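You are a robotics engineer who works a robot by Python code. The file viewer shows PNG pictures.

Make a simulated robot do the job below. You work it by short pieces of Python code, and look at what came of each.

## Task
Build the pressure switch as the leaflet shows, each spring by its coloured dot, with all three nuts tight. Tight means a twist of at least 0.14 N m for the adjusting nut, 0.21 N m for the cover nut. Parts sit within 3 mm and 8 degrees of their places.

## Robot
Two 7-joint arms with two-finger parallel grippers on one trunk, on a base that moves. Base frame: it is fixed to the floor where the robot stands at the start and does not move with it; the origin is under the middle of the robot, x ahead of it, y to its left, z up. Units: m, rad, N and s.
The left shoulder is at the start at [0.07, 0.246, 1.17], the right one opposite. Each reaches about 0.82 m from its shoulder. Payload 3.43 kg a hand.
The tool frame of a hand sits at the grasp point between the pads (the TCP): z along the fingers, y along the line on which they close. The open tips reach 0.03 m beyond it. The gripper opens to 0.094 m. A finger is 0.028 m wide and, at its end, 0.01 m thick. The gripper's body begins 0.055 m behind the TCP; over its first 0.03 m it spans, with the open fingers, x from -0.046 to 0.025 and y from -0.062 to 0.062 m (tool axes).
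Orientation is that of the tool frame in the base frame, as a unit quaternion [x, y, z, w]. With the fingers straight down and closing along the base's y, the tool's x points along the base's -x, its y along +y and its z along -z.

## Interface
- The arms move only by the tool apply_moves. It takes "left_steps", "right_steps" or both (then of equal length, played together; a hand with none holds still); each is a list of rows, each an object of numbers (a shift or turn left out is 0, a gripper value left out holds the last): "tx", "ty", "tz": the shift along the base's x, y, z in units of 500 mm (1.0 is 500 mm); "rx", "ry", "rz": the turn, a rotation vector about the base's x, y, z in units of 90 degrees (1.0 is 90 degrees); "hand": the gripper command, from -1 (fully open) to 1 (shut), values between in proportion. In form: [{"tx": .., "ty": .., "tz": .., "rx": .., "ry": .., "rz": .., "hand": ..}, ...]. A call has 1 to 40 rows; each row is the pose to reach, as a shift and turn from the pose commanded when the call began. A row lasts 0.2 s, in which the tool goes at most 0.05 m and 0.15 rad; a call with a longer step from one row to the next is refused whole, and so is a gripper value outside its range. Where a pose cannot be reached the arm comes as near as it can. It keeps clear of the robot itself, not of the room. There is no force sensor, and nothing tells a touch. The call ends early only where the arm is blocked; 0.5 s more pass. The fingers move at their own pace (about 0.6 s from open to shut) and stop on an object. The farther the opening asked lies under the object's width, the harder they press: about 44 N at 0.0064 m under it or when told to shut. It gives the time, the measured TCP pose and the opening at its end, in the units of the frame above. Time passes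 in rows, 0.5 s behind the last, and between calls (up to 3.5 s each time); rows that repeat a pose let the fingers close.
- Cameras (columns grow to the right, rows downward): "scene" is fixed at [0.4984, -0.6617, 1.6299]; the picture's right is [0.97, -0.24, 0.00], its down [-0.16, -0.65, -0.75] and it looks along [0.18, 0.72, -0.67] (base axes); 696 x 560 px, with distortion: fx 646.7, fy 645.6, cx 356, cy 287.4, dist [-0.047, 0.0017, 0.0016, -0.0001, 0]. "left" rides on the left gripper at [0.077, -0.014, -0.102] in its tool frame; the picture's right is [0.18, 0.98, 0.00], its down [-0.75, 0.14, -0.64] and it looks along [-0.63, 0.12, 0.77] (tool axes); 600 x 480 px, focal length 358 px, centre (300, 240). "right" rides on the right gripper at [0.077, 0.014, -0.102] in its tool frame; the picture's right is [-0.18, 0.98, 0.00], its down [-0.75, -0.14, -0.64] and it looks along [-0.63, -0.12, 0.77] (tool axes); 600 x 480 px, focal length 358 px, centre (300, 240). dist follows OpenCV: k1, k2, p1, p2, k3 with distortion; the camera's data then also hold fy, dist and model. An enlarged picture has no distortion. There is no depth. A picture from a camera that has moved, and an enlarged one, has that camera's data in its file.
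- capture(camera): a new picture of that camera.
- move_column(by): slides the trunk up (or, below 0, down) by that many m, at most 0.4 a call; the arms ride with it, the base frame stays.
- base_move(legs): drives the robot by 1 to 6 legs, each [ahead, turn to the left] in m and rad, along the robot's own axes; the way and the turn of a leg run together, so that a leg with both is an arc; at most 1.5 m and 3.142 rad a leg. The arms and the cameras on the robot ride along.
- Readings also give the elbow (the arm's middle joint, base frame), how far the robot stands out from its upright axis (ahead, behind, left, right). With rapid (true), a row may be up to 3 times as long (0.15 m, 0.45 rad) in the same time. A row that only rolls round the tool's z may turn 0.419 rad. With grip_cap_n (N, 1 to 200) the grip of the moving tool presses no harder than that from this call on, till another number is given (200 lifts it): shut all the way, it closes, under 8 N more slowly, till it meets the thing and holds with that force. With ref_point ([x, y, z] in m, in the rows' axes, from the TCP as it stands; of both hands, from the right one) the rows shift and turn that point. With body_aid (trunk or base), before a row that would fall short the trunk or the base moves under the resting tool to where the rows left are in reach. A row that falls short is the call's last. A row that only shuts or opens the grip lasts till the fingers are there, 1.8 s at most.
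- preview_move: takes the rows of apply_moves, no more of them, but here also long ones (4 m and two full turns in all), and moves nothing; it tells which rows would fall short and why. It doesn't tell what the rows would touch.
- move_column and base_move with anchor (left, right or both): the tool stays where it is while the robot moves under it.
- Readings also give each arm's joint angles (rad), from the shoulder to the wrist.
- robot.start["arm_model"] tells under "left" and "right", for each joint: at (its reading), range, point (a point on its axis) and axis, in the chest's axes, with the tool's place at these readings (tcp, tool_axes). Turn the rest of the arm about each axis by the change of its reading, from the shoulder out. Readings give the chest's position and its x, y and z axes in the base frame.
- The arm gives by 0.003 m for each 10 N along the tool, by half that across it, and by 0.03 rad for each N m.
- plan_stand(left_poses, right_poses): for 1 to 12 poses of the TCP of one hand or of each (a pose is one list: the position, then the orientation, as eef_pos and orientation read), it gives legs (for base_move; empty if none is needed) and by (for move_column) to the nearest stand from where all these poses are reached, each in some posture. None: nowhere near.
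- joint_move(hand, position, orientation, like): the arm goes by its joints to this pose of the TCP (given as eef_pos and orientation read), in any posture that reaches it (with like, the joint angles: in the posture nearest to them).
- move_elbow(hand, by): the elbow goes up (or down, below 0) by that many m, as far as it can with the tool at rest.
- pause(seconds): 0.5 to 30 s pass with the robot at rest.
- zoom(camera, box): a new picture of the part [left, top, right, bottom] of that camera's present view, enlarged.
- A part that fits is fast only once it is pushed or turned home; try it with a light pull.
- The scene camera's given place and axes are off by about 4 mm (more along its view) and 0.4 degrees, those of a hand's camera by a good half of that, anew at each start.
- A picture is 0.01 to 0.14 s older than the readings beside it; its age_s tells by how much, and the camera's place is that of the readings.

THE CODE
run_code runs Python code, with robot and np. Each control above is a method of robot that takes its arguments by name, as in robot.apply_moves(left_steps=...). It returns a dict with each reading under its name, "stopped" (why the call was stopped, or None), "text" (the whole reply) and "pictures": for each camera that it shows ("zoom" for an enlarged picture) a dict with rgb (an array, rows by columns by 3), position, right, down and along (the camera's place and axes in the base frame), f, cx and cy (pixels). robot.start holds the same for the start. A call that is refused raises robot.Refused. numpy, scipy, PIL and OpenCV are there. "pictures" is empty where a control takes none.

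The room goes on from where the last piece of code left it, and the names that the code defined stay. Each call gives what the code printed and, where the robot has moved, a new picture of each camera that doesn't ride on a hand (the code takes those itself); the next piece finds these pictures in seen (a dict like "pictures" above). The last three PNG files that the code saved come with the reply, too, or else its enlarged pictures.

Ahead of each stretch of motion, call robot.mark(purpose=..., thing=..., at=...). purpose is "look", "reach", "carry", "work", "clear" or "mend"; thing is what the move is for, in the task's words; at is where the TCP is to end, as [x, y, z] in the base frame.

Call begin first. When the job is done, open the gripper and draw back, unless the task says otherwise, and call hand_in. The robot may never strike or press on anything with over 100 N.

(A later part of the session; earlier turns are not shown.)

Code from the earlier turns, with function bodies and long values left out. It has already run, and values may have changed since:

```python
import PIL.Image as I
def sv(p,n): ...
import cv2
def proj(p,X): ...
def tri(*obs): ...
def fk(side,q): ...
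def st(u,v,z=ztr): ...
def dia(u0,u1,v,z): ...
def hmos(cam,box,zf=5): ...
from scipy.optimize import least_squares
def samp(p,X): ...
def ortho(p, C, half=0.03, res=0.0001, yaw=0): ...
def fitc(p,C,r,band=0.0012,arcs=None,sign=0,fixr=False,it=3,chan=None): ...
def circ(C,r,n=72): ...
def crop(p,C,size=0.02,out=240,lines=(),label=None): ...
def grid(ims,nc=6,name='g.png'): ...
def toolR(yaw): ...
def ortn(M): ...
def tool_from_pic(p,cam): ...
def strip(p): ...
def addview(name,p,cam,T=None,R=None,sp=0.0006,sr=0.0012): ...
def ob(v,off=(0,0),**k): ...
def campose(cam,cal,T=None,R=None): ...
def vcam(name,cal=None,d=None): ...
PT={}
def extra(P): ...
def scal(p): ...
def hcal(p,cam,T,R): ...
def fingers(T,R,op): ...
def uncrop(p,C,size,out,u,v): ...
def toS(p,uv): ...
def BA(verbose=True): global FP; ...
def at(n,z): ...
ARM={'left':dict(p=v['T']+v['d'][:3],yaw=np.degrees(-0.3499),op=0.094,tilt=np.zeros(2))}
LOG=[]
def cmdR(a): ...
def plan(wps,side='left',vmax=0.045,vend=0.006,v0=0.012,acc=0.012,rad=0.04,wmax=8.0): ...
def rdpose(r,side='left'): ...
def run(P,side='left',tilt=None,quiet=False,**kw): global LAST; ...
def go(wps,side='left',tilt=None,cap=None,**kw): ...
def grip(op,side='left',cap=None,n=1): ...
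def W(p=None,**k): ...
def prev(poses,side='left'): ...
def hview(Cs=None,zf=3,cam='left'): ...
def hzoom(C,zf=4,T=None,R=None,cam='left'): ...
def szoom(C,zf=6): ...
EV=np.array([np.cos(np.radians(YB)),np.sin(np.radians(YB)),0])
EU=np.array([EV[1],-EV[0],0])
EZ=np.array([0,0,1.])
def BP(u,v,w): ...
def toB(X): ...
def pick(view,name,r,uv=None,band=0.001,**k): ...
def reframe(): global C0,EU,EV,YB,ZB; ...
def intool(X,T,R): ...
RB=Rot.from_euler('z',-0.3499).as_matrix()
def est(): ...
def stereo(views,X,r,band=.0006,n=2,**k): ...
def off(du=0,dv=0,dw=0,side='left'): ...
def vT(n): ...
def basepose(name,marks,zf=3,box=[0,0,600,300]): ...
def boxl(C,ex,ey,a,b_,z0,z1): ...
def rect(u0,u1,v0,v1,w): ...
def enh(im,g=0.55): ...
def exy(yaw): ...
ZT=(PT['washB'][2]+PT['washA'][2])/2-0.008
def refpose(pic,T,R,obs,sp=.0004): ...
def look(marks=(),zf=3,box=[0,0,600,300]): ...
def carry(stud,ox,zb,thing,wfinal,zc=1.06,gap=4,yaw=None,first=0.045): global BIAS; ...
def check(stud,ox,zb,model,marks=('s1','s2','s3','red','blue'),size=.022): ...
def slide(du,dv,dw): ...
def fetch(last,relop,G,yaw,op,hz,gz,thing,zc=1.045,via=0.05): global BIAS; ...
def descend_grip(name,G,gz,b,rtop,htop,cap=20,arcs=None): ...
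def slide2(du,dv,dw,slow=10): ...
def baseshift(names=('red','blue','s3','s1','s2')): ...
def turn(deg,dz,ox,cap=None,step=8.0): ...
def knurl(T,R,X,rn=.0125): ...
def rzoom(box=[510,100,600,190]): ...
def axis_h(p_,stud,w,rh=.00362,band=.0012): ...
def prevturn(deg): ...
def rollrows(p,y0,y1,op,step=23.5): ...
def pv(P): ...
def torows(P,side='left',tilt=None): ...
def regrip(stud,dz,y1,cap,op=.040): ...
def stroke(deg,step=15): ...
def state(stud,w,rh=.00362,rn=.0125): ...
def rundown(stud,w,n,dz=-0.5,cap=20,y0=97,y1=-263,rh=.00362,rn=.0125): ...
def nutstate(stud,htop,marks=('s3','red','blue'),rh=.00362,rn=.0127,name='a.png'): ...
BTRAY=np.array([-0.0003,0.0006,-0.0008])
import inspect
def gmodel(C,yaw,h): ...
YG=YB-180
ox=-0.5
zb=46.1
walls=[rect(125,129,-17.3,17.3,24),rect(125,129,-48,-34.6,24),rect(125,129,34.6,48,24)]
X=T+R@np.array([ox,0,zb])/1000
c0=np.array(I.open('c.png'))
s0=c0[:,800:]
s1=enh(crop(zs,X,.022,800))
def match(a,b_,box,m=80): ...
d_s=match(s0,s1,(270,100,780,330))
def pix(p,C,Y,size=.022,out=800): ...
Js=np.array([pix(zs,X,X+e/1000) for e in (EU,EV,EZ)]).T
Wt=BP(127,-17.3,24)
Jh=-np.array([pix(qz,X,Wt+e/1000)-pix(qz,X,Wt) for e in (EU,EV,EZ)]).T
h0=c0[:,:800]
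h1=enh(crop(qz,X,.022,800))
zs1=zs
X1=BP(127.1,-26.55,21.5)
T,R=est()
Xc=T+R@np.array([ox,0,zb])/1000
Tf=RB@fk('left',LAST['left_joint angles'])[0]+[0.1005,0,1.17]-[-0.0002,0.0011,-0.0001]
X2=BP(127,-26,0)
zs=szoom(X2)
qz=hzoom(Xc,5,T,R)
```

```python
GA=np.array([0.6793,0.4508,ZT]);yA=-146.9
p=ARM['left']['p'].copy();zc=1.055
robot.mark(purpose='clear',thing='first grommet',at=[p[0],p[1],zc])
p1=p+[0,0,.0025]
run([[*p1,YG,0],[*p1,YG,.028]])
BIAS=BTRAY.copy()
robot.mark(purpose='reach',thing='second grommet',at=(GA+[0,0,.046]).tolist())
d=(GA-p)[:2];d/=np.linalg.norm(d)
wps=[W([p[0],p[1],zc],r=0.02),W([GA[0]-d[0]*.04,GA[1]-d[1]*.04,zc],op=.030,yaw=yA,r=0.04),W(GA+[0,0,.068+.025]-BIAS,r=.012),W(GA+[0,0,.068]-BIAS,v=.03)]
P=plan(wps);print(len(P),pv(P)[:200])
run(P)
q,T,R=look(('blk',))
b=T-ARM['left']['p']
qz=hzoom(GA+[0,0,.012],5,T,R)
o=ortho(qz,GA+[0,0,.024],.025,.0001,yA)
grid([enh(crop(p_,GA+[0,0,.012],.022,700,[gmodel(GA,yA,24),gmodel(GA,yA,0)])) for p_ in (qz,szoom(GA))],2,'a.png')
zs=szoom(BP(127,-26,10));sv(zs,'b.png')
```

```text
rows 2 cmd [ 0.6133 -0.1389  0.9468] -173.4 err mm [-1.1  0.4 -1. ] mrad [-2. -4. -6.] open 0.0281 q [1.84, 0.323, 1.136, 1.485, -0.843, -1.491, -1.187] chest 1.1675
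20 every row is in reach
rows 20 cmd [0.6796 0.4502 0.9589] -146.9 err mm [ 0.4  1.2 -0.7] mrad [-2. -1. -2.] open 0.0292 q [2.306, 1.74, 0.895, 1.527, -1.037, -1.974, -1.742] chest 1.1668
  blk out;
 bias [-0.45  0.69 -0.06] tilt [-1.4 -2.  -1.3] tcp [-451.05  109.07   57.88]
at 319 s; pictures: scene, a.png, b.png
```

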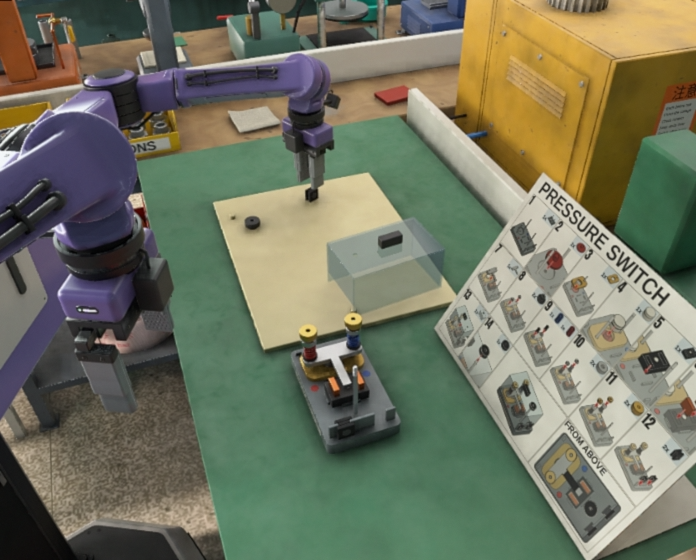

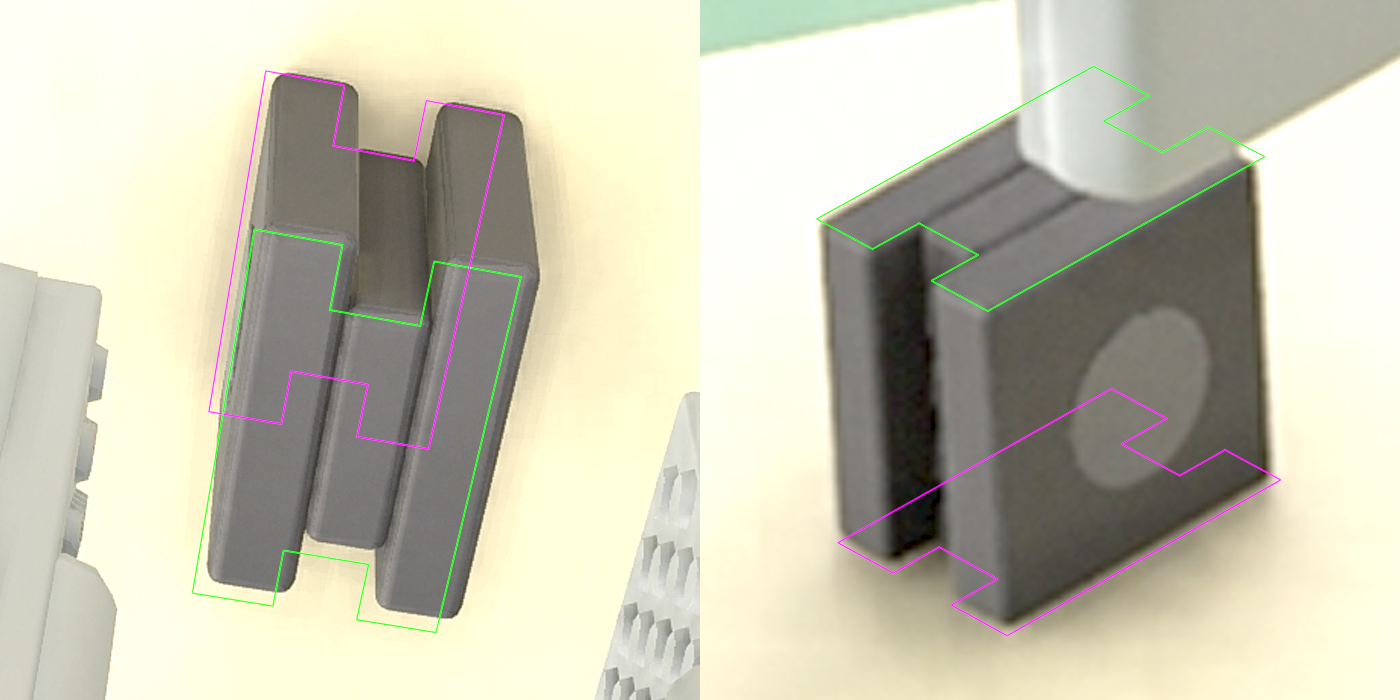

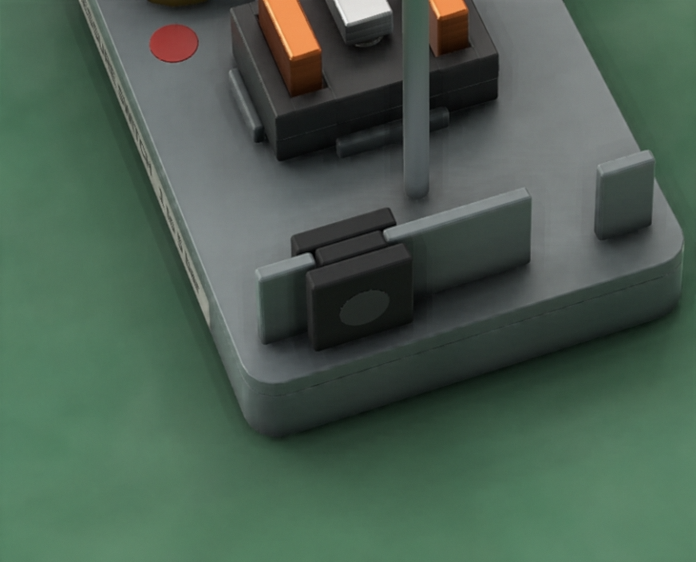

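```python
def gpose(qz,C,yaw,h=24):
    # dark silhouette against the light tray: fit rounded-box silhouette edges
    from scipy.optimize import minimize
    g=qz['rgb'].astype(float).mean(2);thr=(np.percentile(g,85)+45)/2
    M=cv2.GaussianBlur((g<thr).astype(np.float32),(0,0),1.0)
    def sil(x,rb=.8):
        ex,ey=exy(yaw+x[2]);Cc=np.array(C)+(x[0]*exy(yaw)[0]+x[1]*exy(yaw)[1])/1000;im=np.zeros(g.shape,np.uint8)
        sph=np.array([[np.cos(a)*np.cos(e),np.sin(a)*np.cos(e),np.sin(e)] for a in np.arange(0,6.28,.4) for e in np.arange(-1.57,1.6,.39)])*rb
        for a,y0,y1 in ((x[3],2.65,x[4]),(x[3],-x[4],-2.65),(x[5],-3.6,3.6)):
            cs=np.array([[sx*(a-rb),y,z] for sx in(-1,1) for y in (y0+rb,y1-rb) for z in (rb,h-rb)])
            pts=(cs[:,None]+sph[None]).reshape(-1,3);Xw=Cc+(pts[:,:1]*ex+pts[:,1:2]*ey+pts[:,2:]*EZ)/1000
            hl=cv2.convexHull(np.round(proj(qz,Xw)*16).astype(np.int32));cv2.fillConvexPoly(im,hl,255,cv2.LINE_AA,4)
        return im/255.
    roi=cv2.dilate((sil([0,0,0,12,7.7,8])>0).astype(np.uint8),np.ones((41,41)))>0
    f=lambda x:((cv2.GaussianBlur(sil(x),(0,0),1.0)-M)[roi])
    o=least_squares(f,[0,0,0,12,7.7,8],diff_step=None,jac=lambda x:np.stack([(f(x+d)-f(x-d))/.2 for d in np.eye(6)*.1],1),max_nfev=25)
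    return o.x,np.abs(o.fun).sum()
x,c=gpose(qz,GA,yA);print(x.round(2),c)
```

```text
[-0.86  1.05 -0.53 12.01  8.15  8.67] 3535.349375777664
at 319 s; pictures: none, as the robot has not moved
```

```python
GA2=GA+(x[0]*exy(yA)[0]+x[1]*exy(yA)[1])/1000;yA2=yA+x[2]
def gmodel(C,yaw,h,a=12,t=8,c=8.5,g=2.65):
    ex,ey=exy(yaw)
    pts=[(a,t),(a,g),(c,g),(c,-g),(a,-g),(a,-t),(-a,-t),(-a,-g),(-c,-g),(-c,g),(-a,g),(-a,t),(a,t)]
    return np.array([np.array(C)+(a_*ex+b_*ey)/1000+[0,0,h/1000] for a_,b_ in pts])
grid([enh(crop(p_,GA+[0,0,.012],.020,900,[gmodel(GA2,yA2,24),gmodel(GA2,yA2,0)])) for p_ in (qz,szoom(GA))],2,'a.png')
```

```text
at 319 s; pictures: a.png
```

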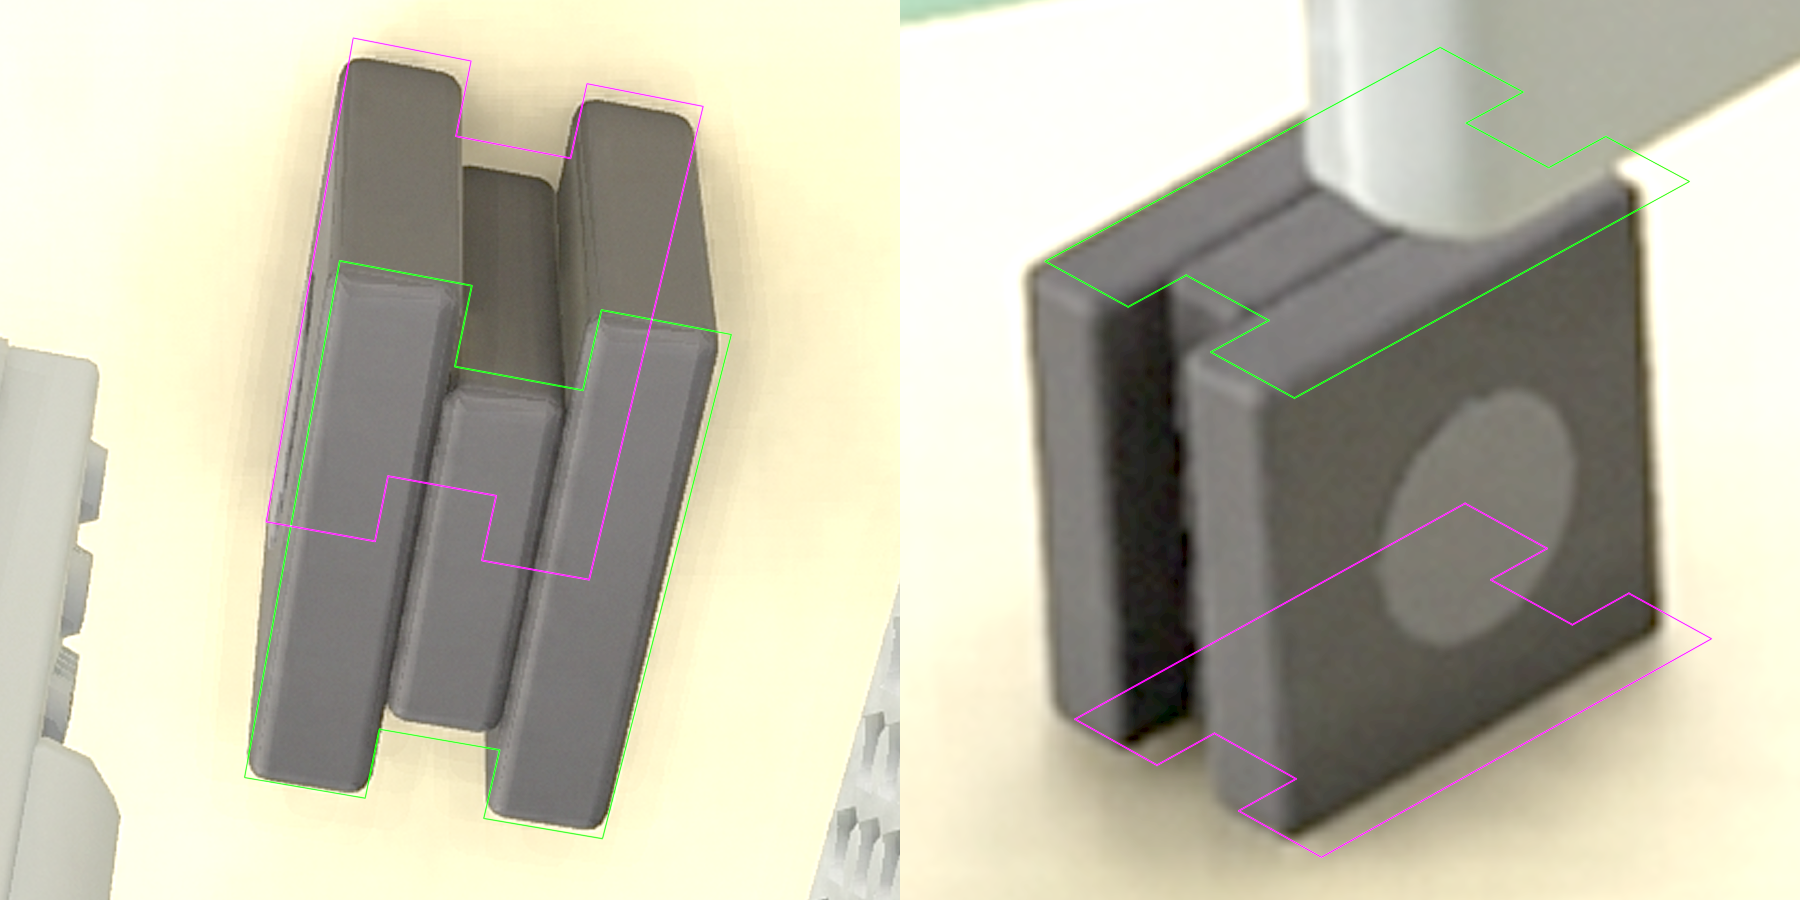

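```python
GA3=GA+(-0.45*exy(yA)[0]+1.0*exy(yA)[1])/1000;yA3=-147.9
bb=np.array([b[0],b[1],-0.0007])
go([W(GA3+[0,0,.046]-bb,yaw=yA3,v=.012)],vend=.004)
grip(0,cap=20)
T,R=est();Xc=T+R@np.array([ox,0,zb])/1000;qz=hzoom(Xc,5,T,R)
h2=enh(crop(qz,Xc,.022,800))
grid([h0,h2],2,'a.png')
print(match(h0,h2,(480,380,600,520),40),match(h0,h2,(370,440,490,540),40),match(h0,h2,(620,340,790,480),40))
```

```text
rows 3 cmd [0.6807 0.4495 0.9368] -147.9 err mm [-0.7  1.8 -0.5] mrad [-1. -2. -1.] open 0.0292 q [2.29, 1.73, 0.84, 1.513, -1.075, -1.876, -1.806] chest 1.1668
rows 1 cmd [0.6807 0.4495 0.9368] -147.9 err mm [-0.6  1.3 -0.4] mrad [-1. -2. -1.] open 0.0153 q [2.29, 1.73, 0.84, 1.515, -1.073, -1.876, -1.805] chest 1.1668
(np.int64(0), np.int64(2), np.float32(0.8838575)) (np.int64(-2), np.int64(8), np.float32(0.83043414)) (np.int64(2), np.int64(10), np.float32(0.7420848))
at 321 s; pictures: scene, a.png
```

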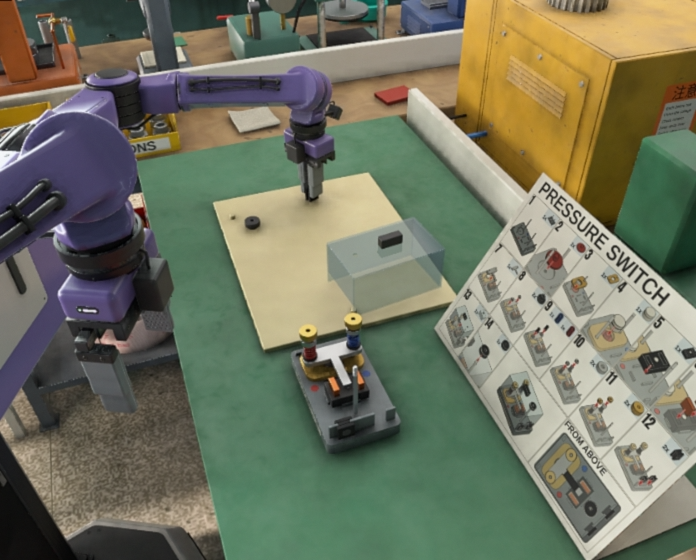

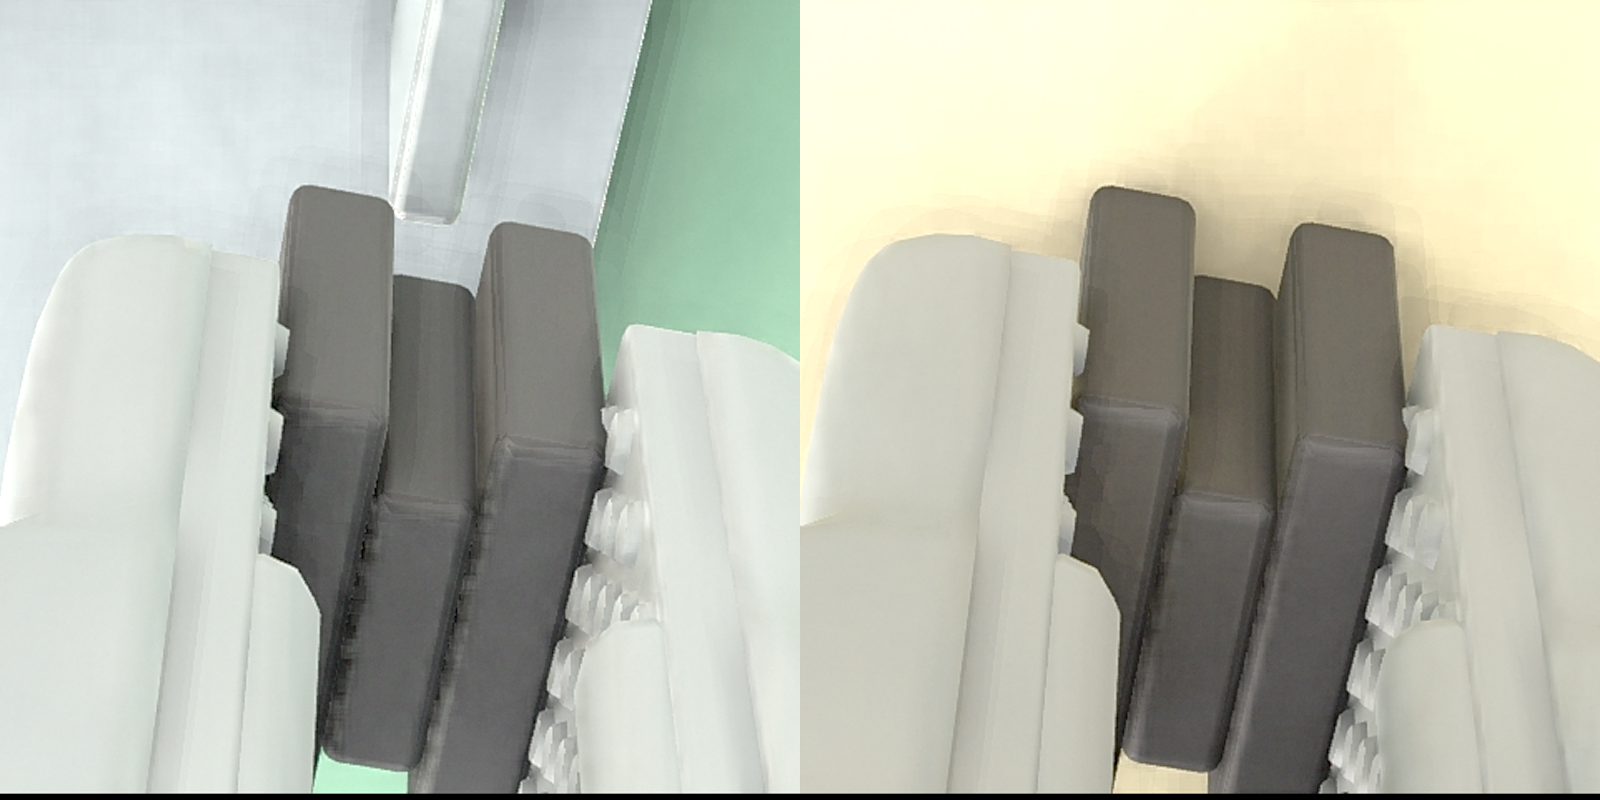

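```python
BIAS=np.array([-0.0003,0.0004,-0.001])
p=ARM['left']['p'].copy()
tg=BP(127.2,27.35,74.8)
robot.mark(purpose='carry',thing='second grommet',at=BP(127,26.5,zb).tolist())
wps=[W([p[0],p[1],1.065],r=0.05),W([tg[0],tg[1],1.065],yaw=YG,r=0.02),W(tg,v=0.018)]
P=plan(wps,vend=.004);t=pv(P);print(len(P),t[:200]);assert 'every row' in t
run(P)
q,T,R=look(('s3','red','blue'))
X=T+R@np.array([ox,0,zb])/1000;print('bottom',toB(X).round(2))
zs=szoom(X);qz=hzoom(X,5,T,R)
h3=enh(crop(qz,X,.022,800))
grid([h0,h3,s0,enh(crop(zs,X,.022,800,[gmodel(X,YG,0,t=7.7,c=8)]+walls))],2,'a.png')
```

```text
23 every row is in reach
rows 23 cmd [ 0.6649 -0.1329  0.9758] -173.4 err mm [ 0.6  1.1 -1. ] mrad [-2. -2. -2.] open 0.0153 q [1.854, 0.298, 1.131, 1.29, -0.737, -1.571, -1.328] chest 1.1696
  s3 out;  red ok [-0.07 -0.13] 5.88 0.04;  blue ok [-0.2  -0.22] 6.0 0.023;
 bias [ 0.04  0.64 -0.8 ] tilt [-3.  -0.  -0.5] tcp [126.57  27.46  74.  ]
bottom [126.7   26.94  27.9 ]
at 326 s; pictures: scene, a.png
```

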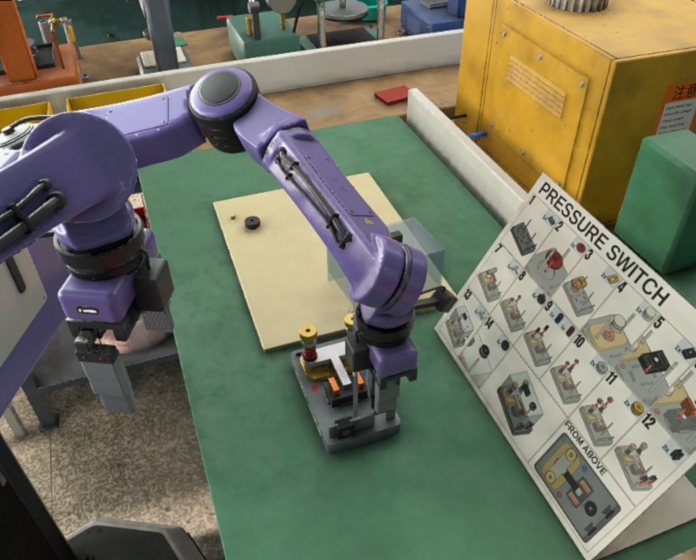

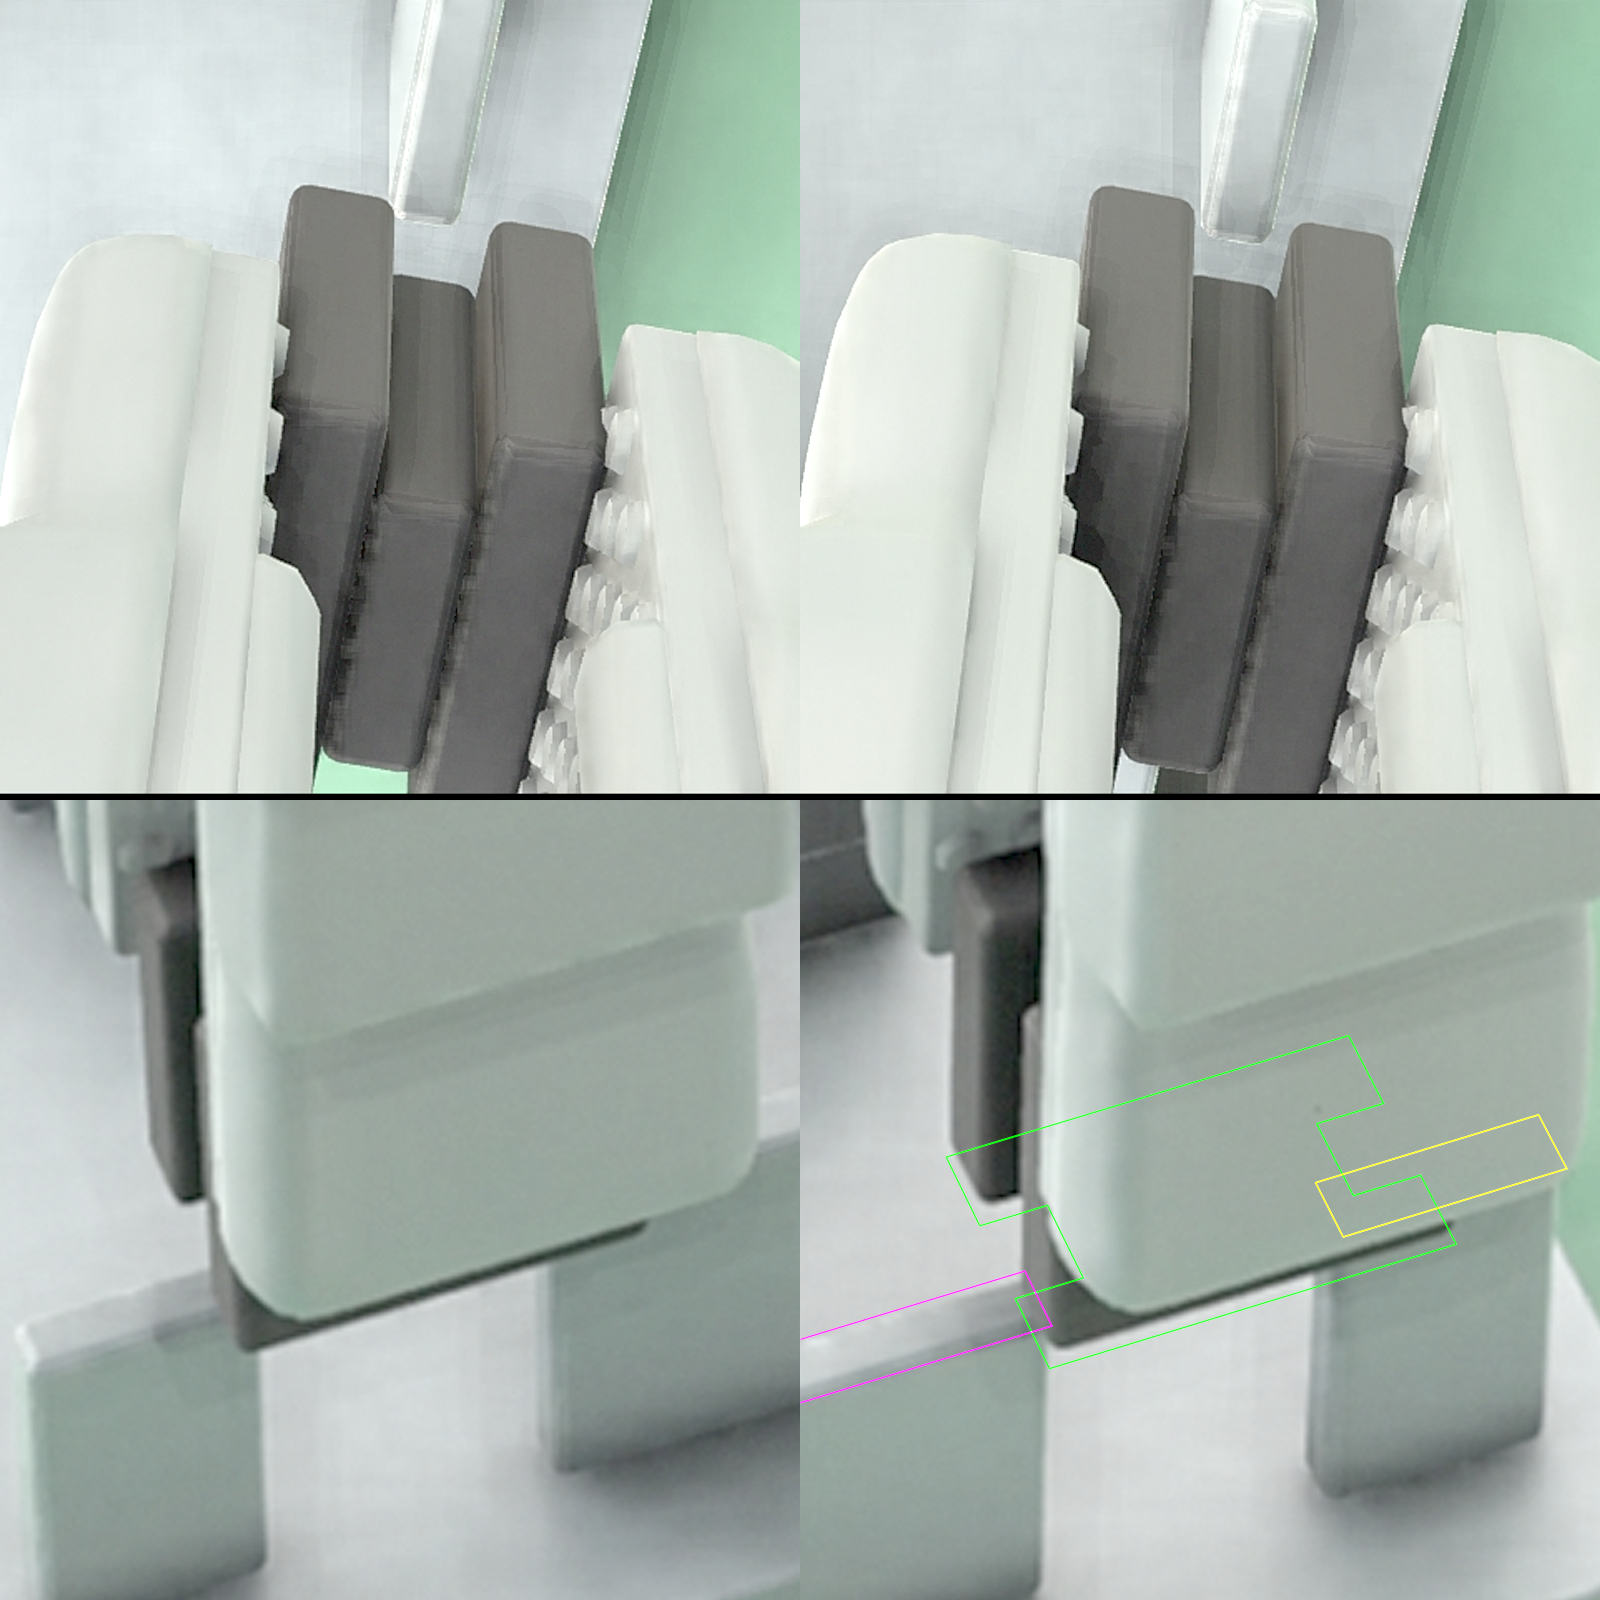

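```python
robot.mark(purpose='work',thing='second grommet',at=BP(127,26.5,45.5).tolist())
go([W(off(.3,-0.3,-2),v=.003,r=.001),W(off(.3,-0.3,-10),v=.004)],vend=.003,v0=.003)
T,R=est();Xc=T+R@np.array([ox,0,zb])/1000
zs=szoom(Xc);qz=hzoom(Xc,5,T,R)
grid([enh(crop(qz,Xc,.022,800)),enh(crop(zs,Xc,.022,800,[gmodel(Xc,YG,0,t=7.7,c=8)]+walls))],2,'a.png')
```

```text
rows 3 cmd [ 0.6646 -0.1333  0.9658] -173.4 err mm [-0.5  2.3 -1.4] mrad [-2. -2. -2.] open 0.0153 q [1.84, 0.295, 1.122, 1.292, -0.754, -1.548, -1.333] chest 1.1696
at 327 s; pictures: scene, a.png
```

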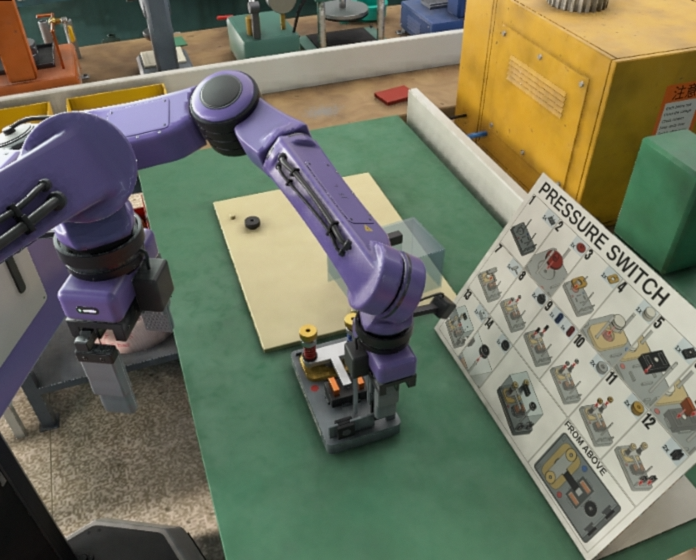

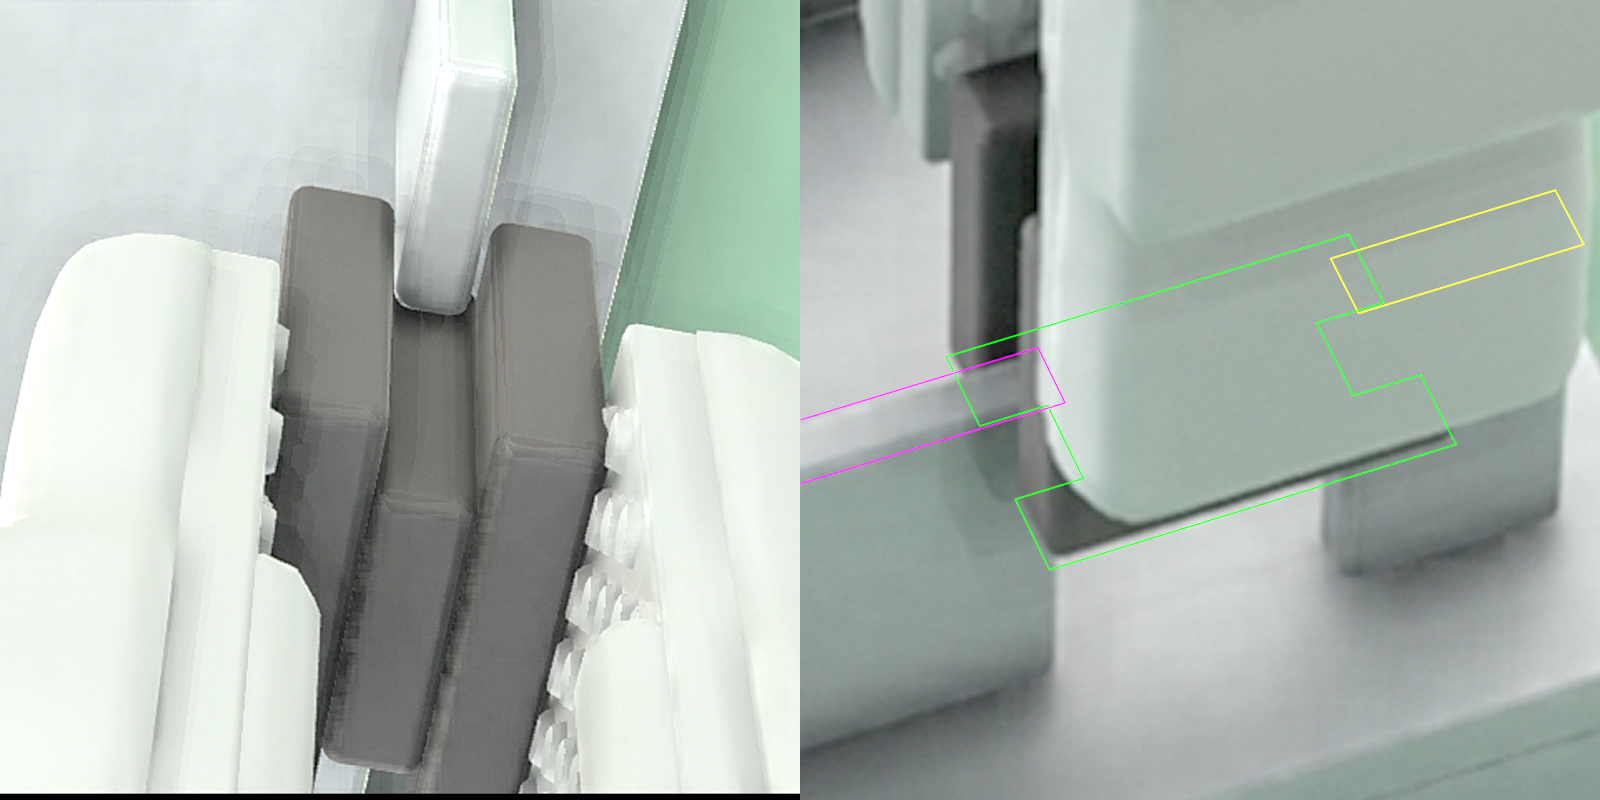

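```python
go([W(off(0,0.1,-15),v=.008,r=0),W(off(0,0.1,-21.5),v=.004)],vend=.003,v0=.004)
T,R=est();Xc=T+R@np.array([ox,0,zb])/1000
X2=BP(127,25.7,0);zs=szoom(X2);qz=hzoom(Xc,5,T,R)
grid([enh(crop(qz,Xc,.022,800)),enh(crop(zs,BP(127,26,10),.022,800,[gmodel(X2,YG,0,t=7.7,c=8)]))],2,'a.png')
sv(szoom(np.array([0.76,0.16,0.95]),4.5),'b.png')
```

```text
rows 4 cmd [ 0.6647 -0.1332  0.9443] -173.4 err mm [0.3 1.6 1.4] mrad [-2. -4. -2.] open 0.0153 q [1.812, 0.288, 1.107, 1.283, -0.784, -1.508, -1.349] chest 1.1694
at 329 s; pictures: scene, a.png, b.png
```

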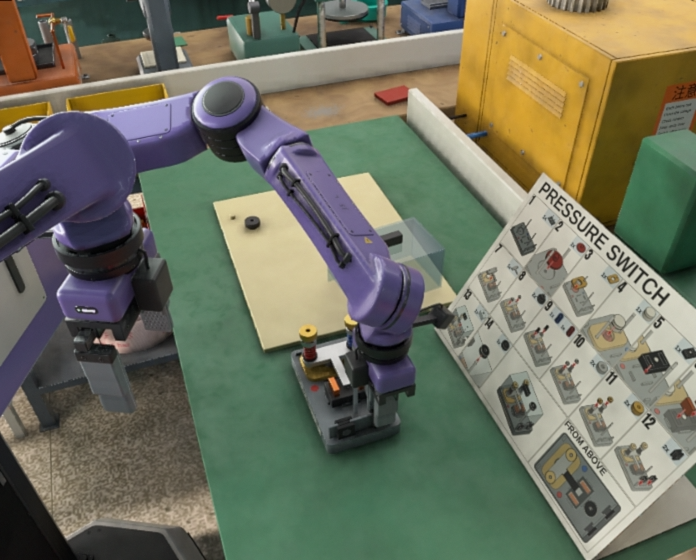

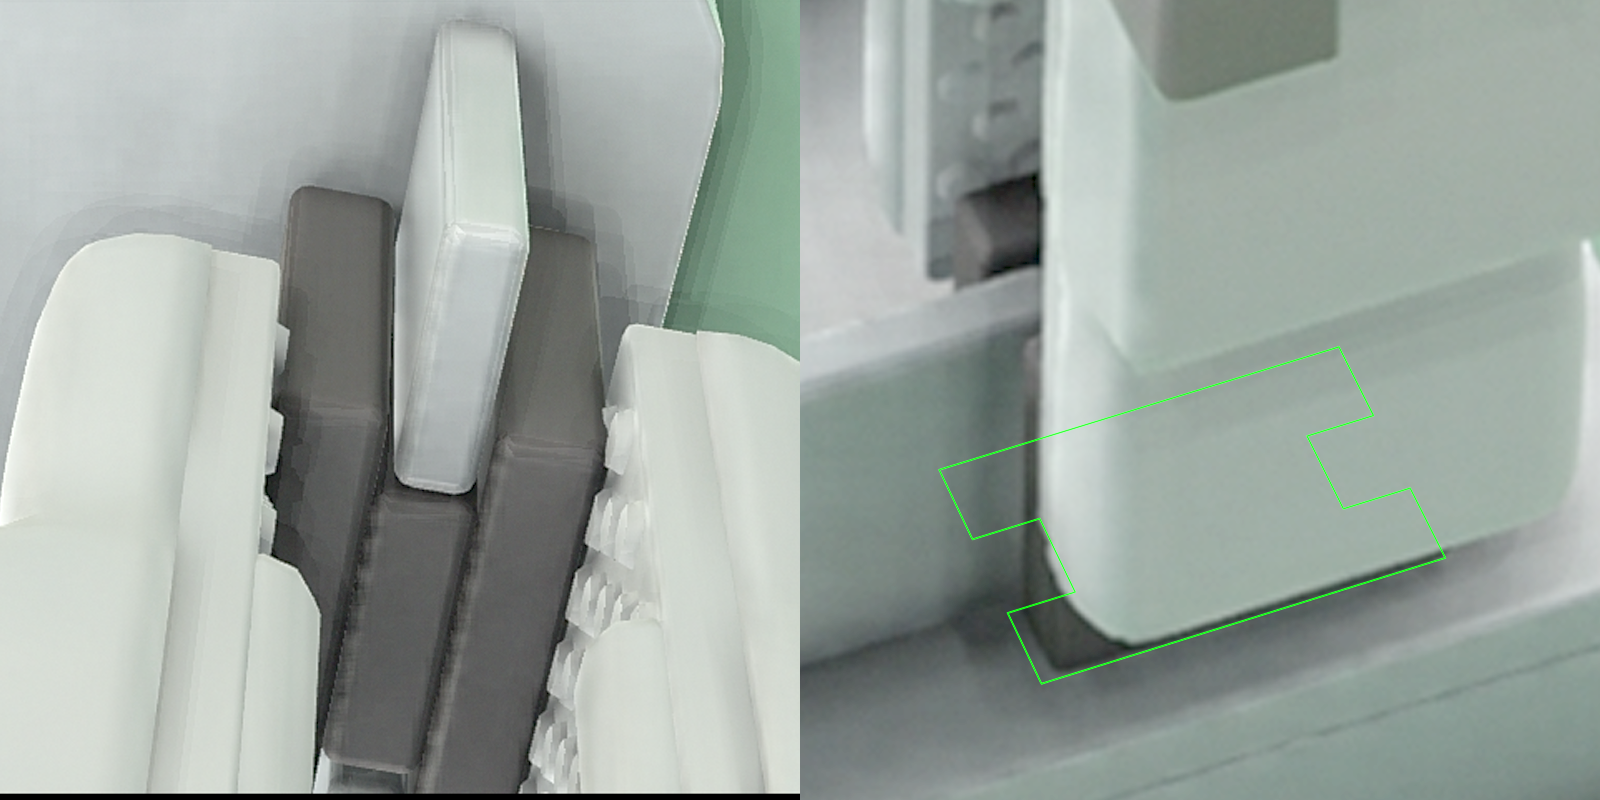

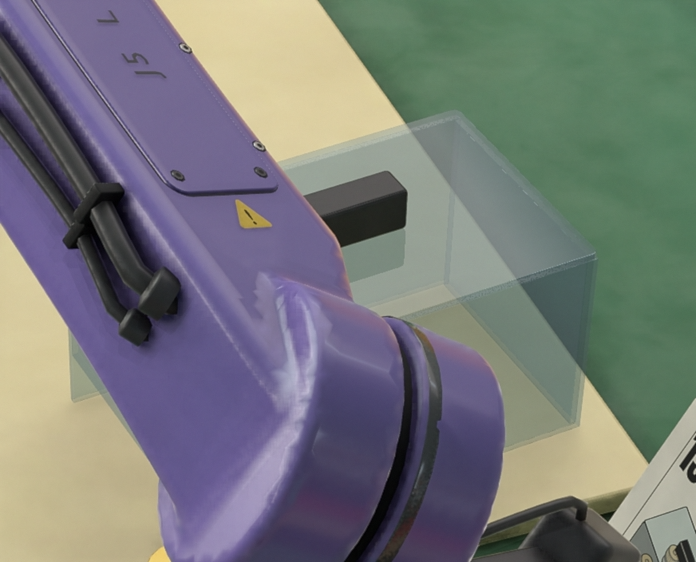

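```python
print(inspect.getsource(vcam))
try: print(list(VIEWS.keys()))
except Exception as e: print(e)
Cc=np.array([0.76,0.16,0.96])
ims=[]
for n in ['S','L0','L1','L2','L3']:
    try:
        p_=vcam(n);print(n,p_['rgb'].shape,p_['position'].round(3),proj(p_,Cc)[0].round(0));ims.append(crop(p_,Cc,.115,900,label=n))
    except Exception as e: print(n,e)
grid(ims,2,'a.png')
```

```text
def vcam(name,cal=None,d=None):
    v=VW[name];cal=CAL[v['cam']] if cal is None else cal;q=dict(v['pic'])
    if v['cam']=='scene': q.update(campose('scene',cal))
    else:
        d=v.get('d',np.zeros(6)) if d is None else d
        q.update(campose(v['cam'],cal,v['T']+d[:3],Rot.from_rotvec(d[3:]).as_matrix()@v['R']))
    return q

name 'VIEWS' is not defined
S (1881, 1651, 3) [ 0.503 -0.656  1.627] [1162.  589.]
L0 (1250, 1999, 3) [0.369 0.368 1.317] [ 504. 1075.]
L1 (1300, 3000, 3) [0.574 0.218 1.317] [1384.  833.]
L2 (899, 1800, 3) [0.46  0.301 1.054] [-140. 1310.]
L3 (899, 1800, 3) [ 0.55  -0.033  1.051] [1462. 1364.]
at 329 s; pictures: none, as the robot has not moved
```

View /workdir/runs/start0/a.png

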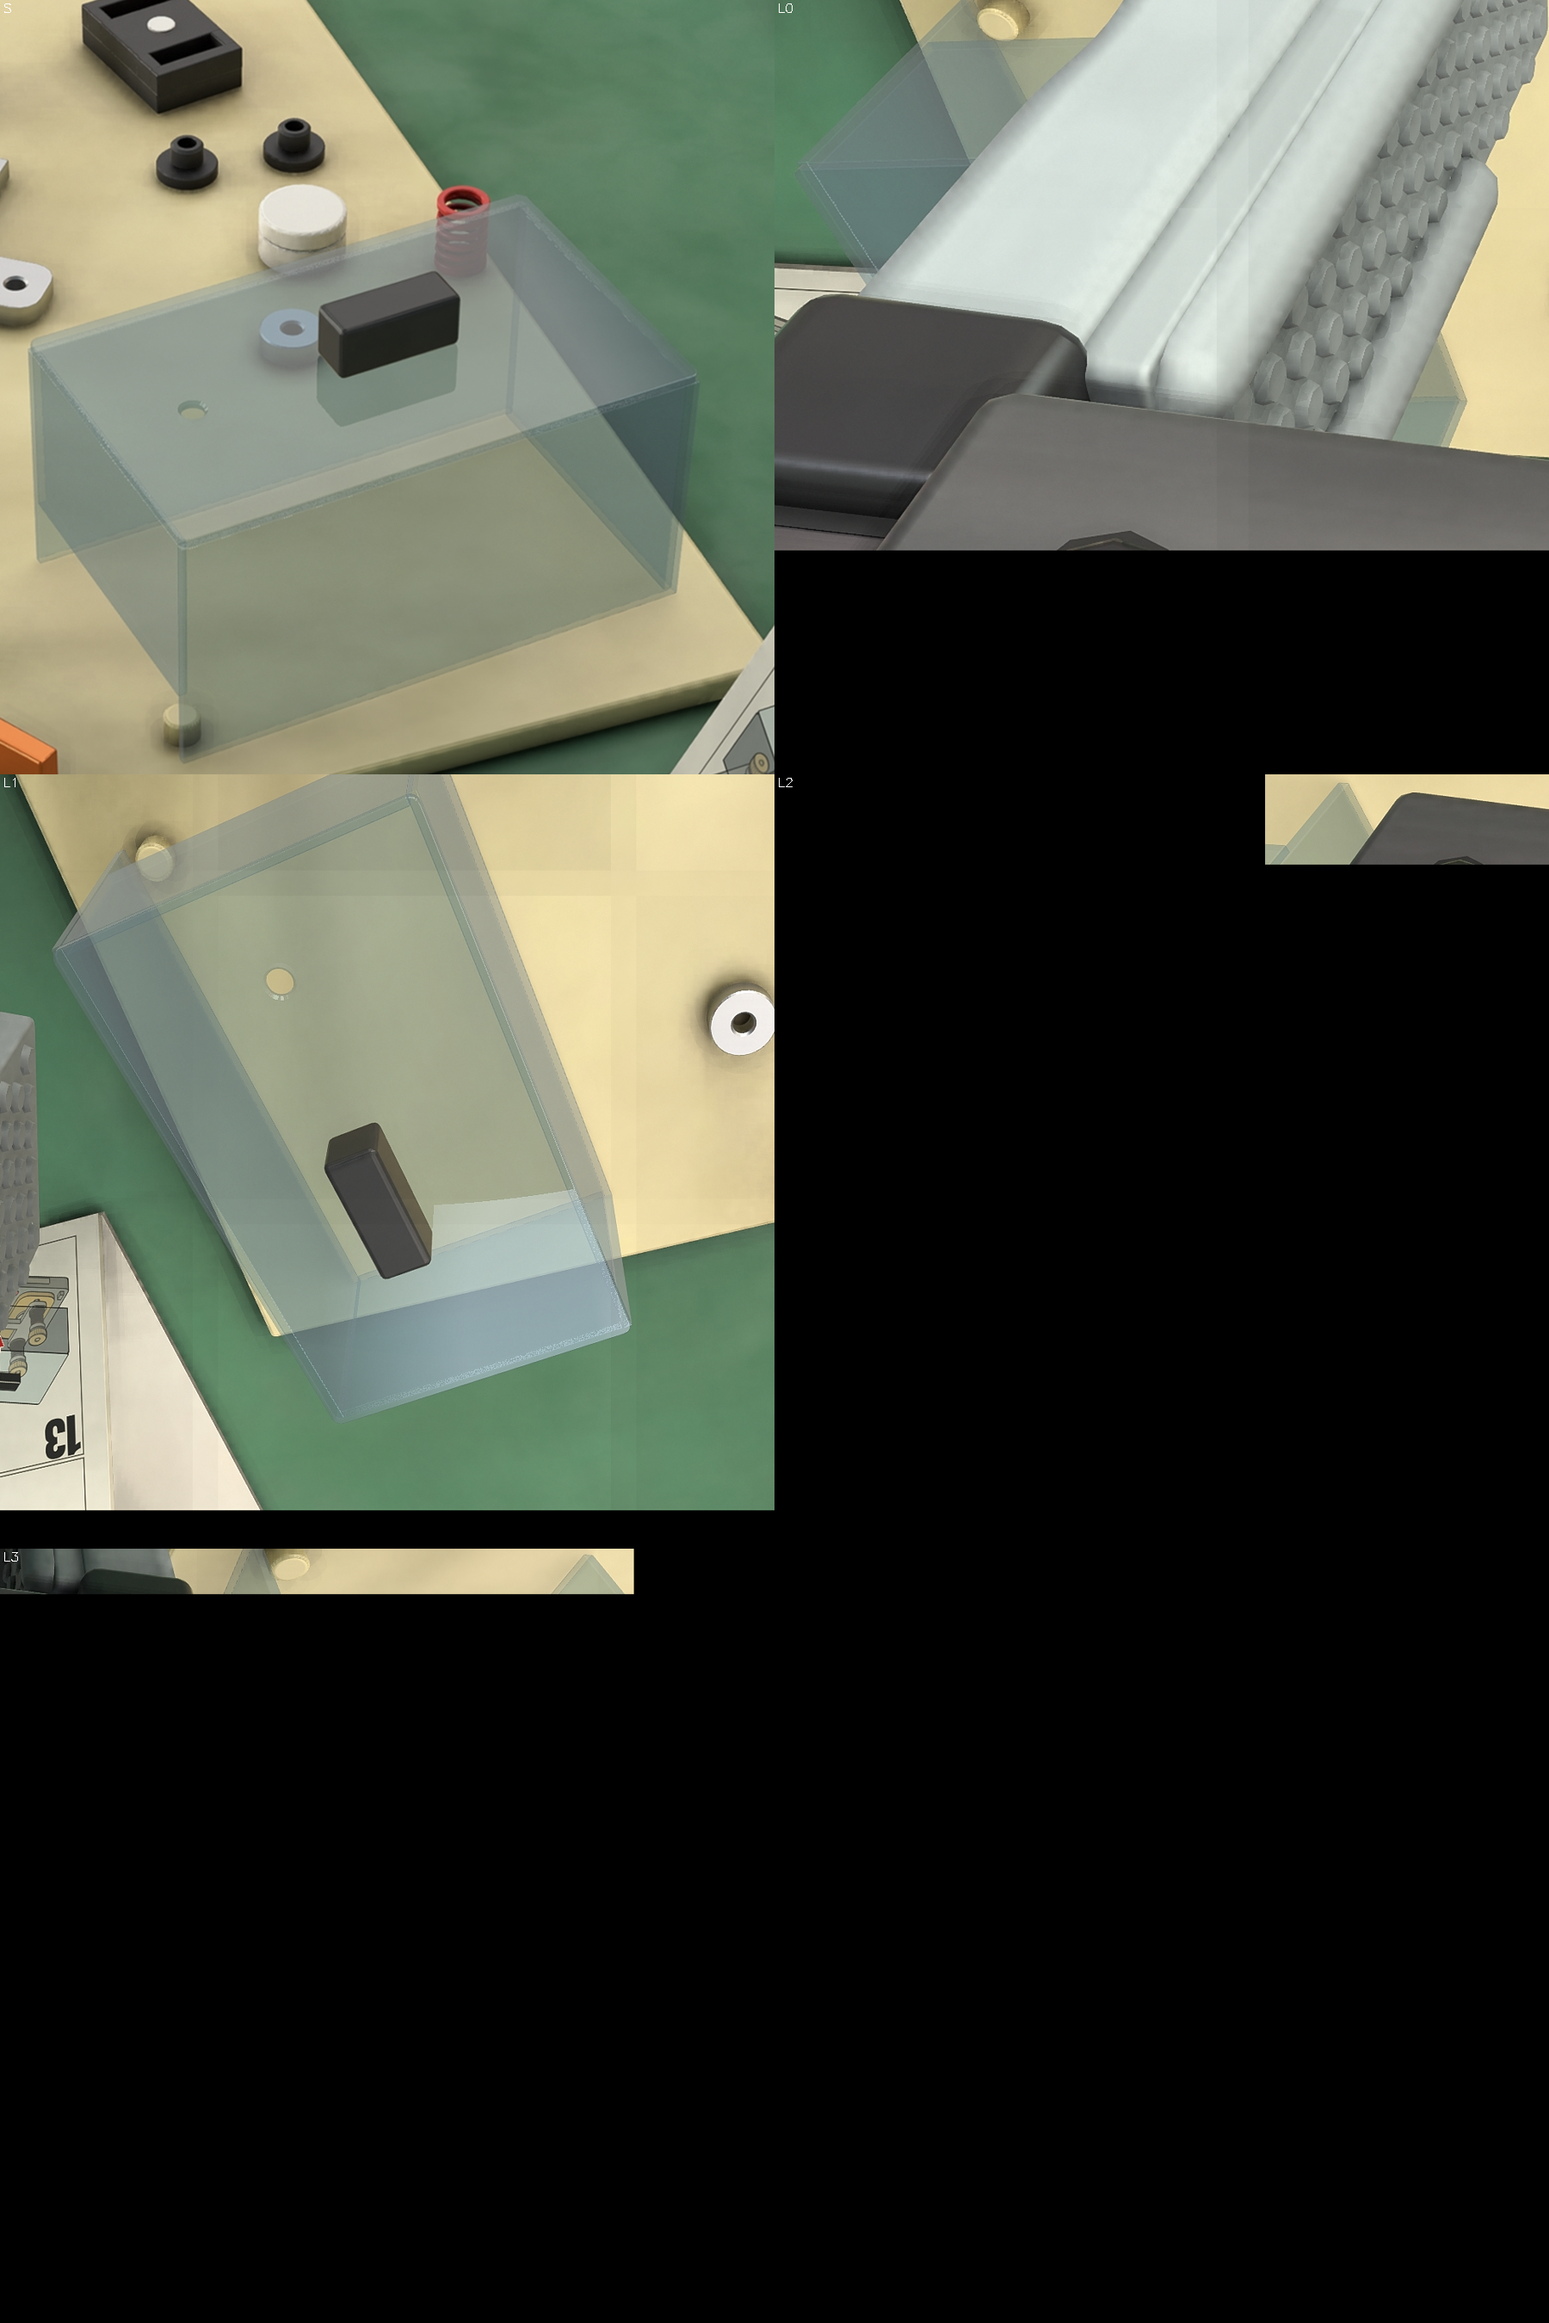

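```python
def uncrop(p,C,size,out,xy):
    uv=proj(p,C)[0];d=(np.array(C)-p['position'])@p['along'];h=size*p['f']/d;s=out/2/h
    return (np.array(xy,float)-out/2)/s+uv
k=1800/1568;Sv,Lv=vcam('S'),vcam('L1')
def t2(a,b_):
    return tri((Sv,*uncrop(Sv,Cc,.115,900,np.array(a)*k)),(Lv,*uncrop(Lv,Cc,.115,900,(np.array(b_)-[0,784])*k)))
cor={}
for n,a,b_ in [('A',(31,347),(419,802)),('B',(184,555),(53,963)),('C',(708,383),(345,1441)),('D',(529,197),(640,1346)),('h1',(322,308),(381,1162)),('h2',(346,337),(328,1185)),('h3',(467,300),(391,1297)),('h4',(443,273),(438,1278))]:
    cor[n],res=t2(a,b_);print(n,cor[n].round(4),res)
Hc=np.mean([cor['h%d'%i] for i in (1,2,3,4)],0);print(Hc)
dv_=(cor['C']+cor['D']-cor['A']-cor['B'])/2;print(np.degrees(np.arctan2(dv_[1],dv_[0])),np.linalg.norm(dv_),np.linalg.norm(cor['A']-cor['B']))
ch=stereo((Sv,Lv),PT['chole'],.0045,.0012);print(ch)
az=12.6
grid([ortho(p_,np.r_[Cc[:2],z_],.1,.00025,az) for z_ in (0.976,) for p_ in (Sv,Lv)],2,'c.png')
```

```text
A [0.658  0.1886 0.9741] [0.3, 0.3]
B [0.6802 0.0892 0.9724] [0.1, 0.1]
C [0.8453 0.1269 0.9727] [0.5, 0.5]
D [0.8224 0.226  0.9741] [0.1, 0.1]
h1 [0.7389 0.1632 0.9921] [0.1, 0.1]
h2 [0.7423 0.1478 0.9927] [0.5, 0.5]
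h3 [0.7807 0.157  0.992 ] [0.2, 0.2]
h4 [0.7774 0.1714 0.9917] [0.3, 0.3]
[0.7598 0.1599 0.9921]
12.842679680276644 0.16894226512333696 0.10187361874652365
  stereo [-145.68   91.23   73.92] [0.1, 0.1] [(np.float64(4.29), 0.05), (np.float64(3.39), 0.07)]
[0.6967 0.1455 0.9749]
at 329 s; pictures: c.png
```

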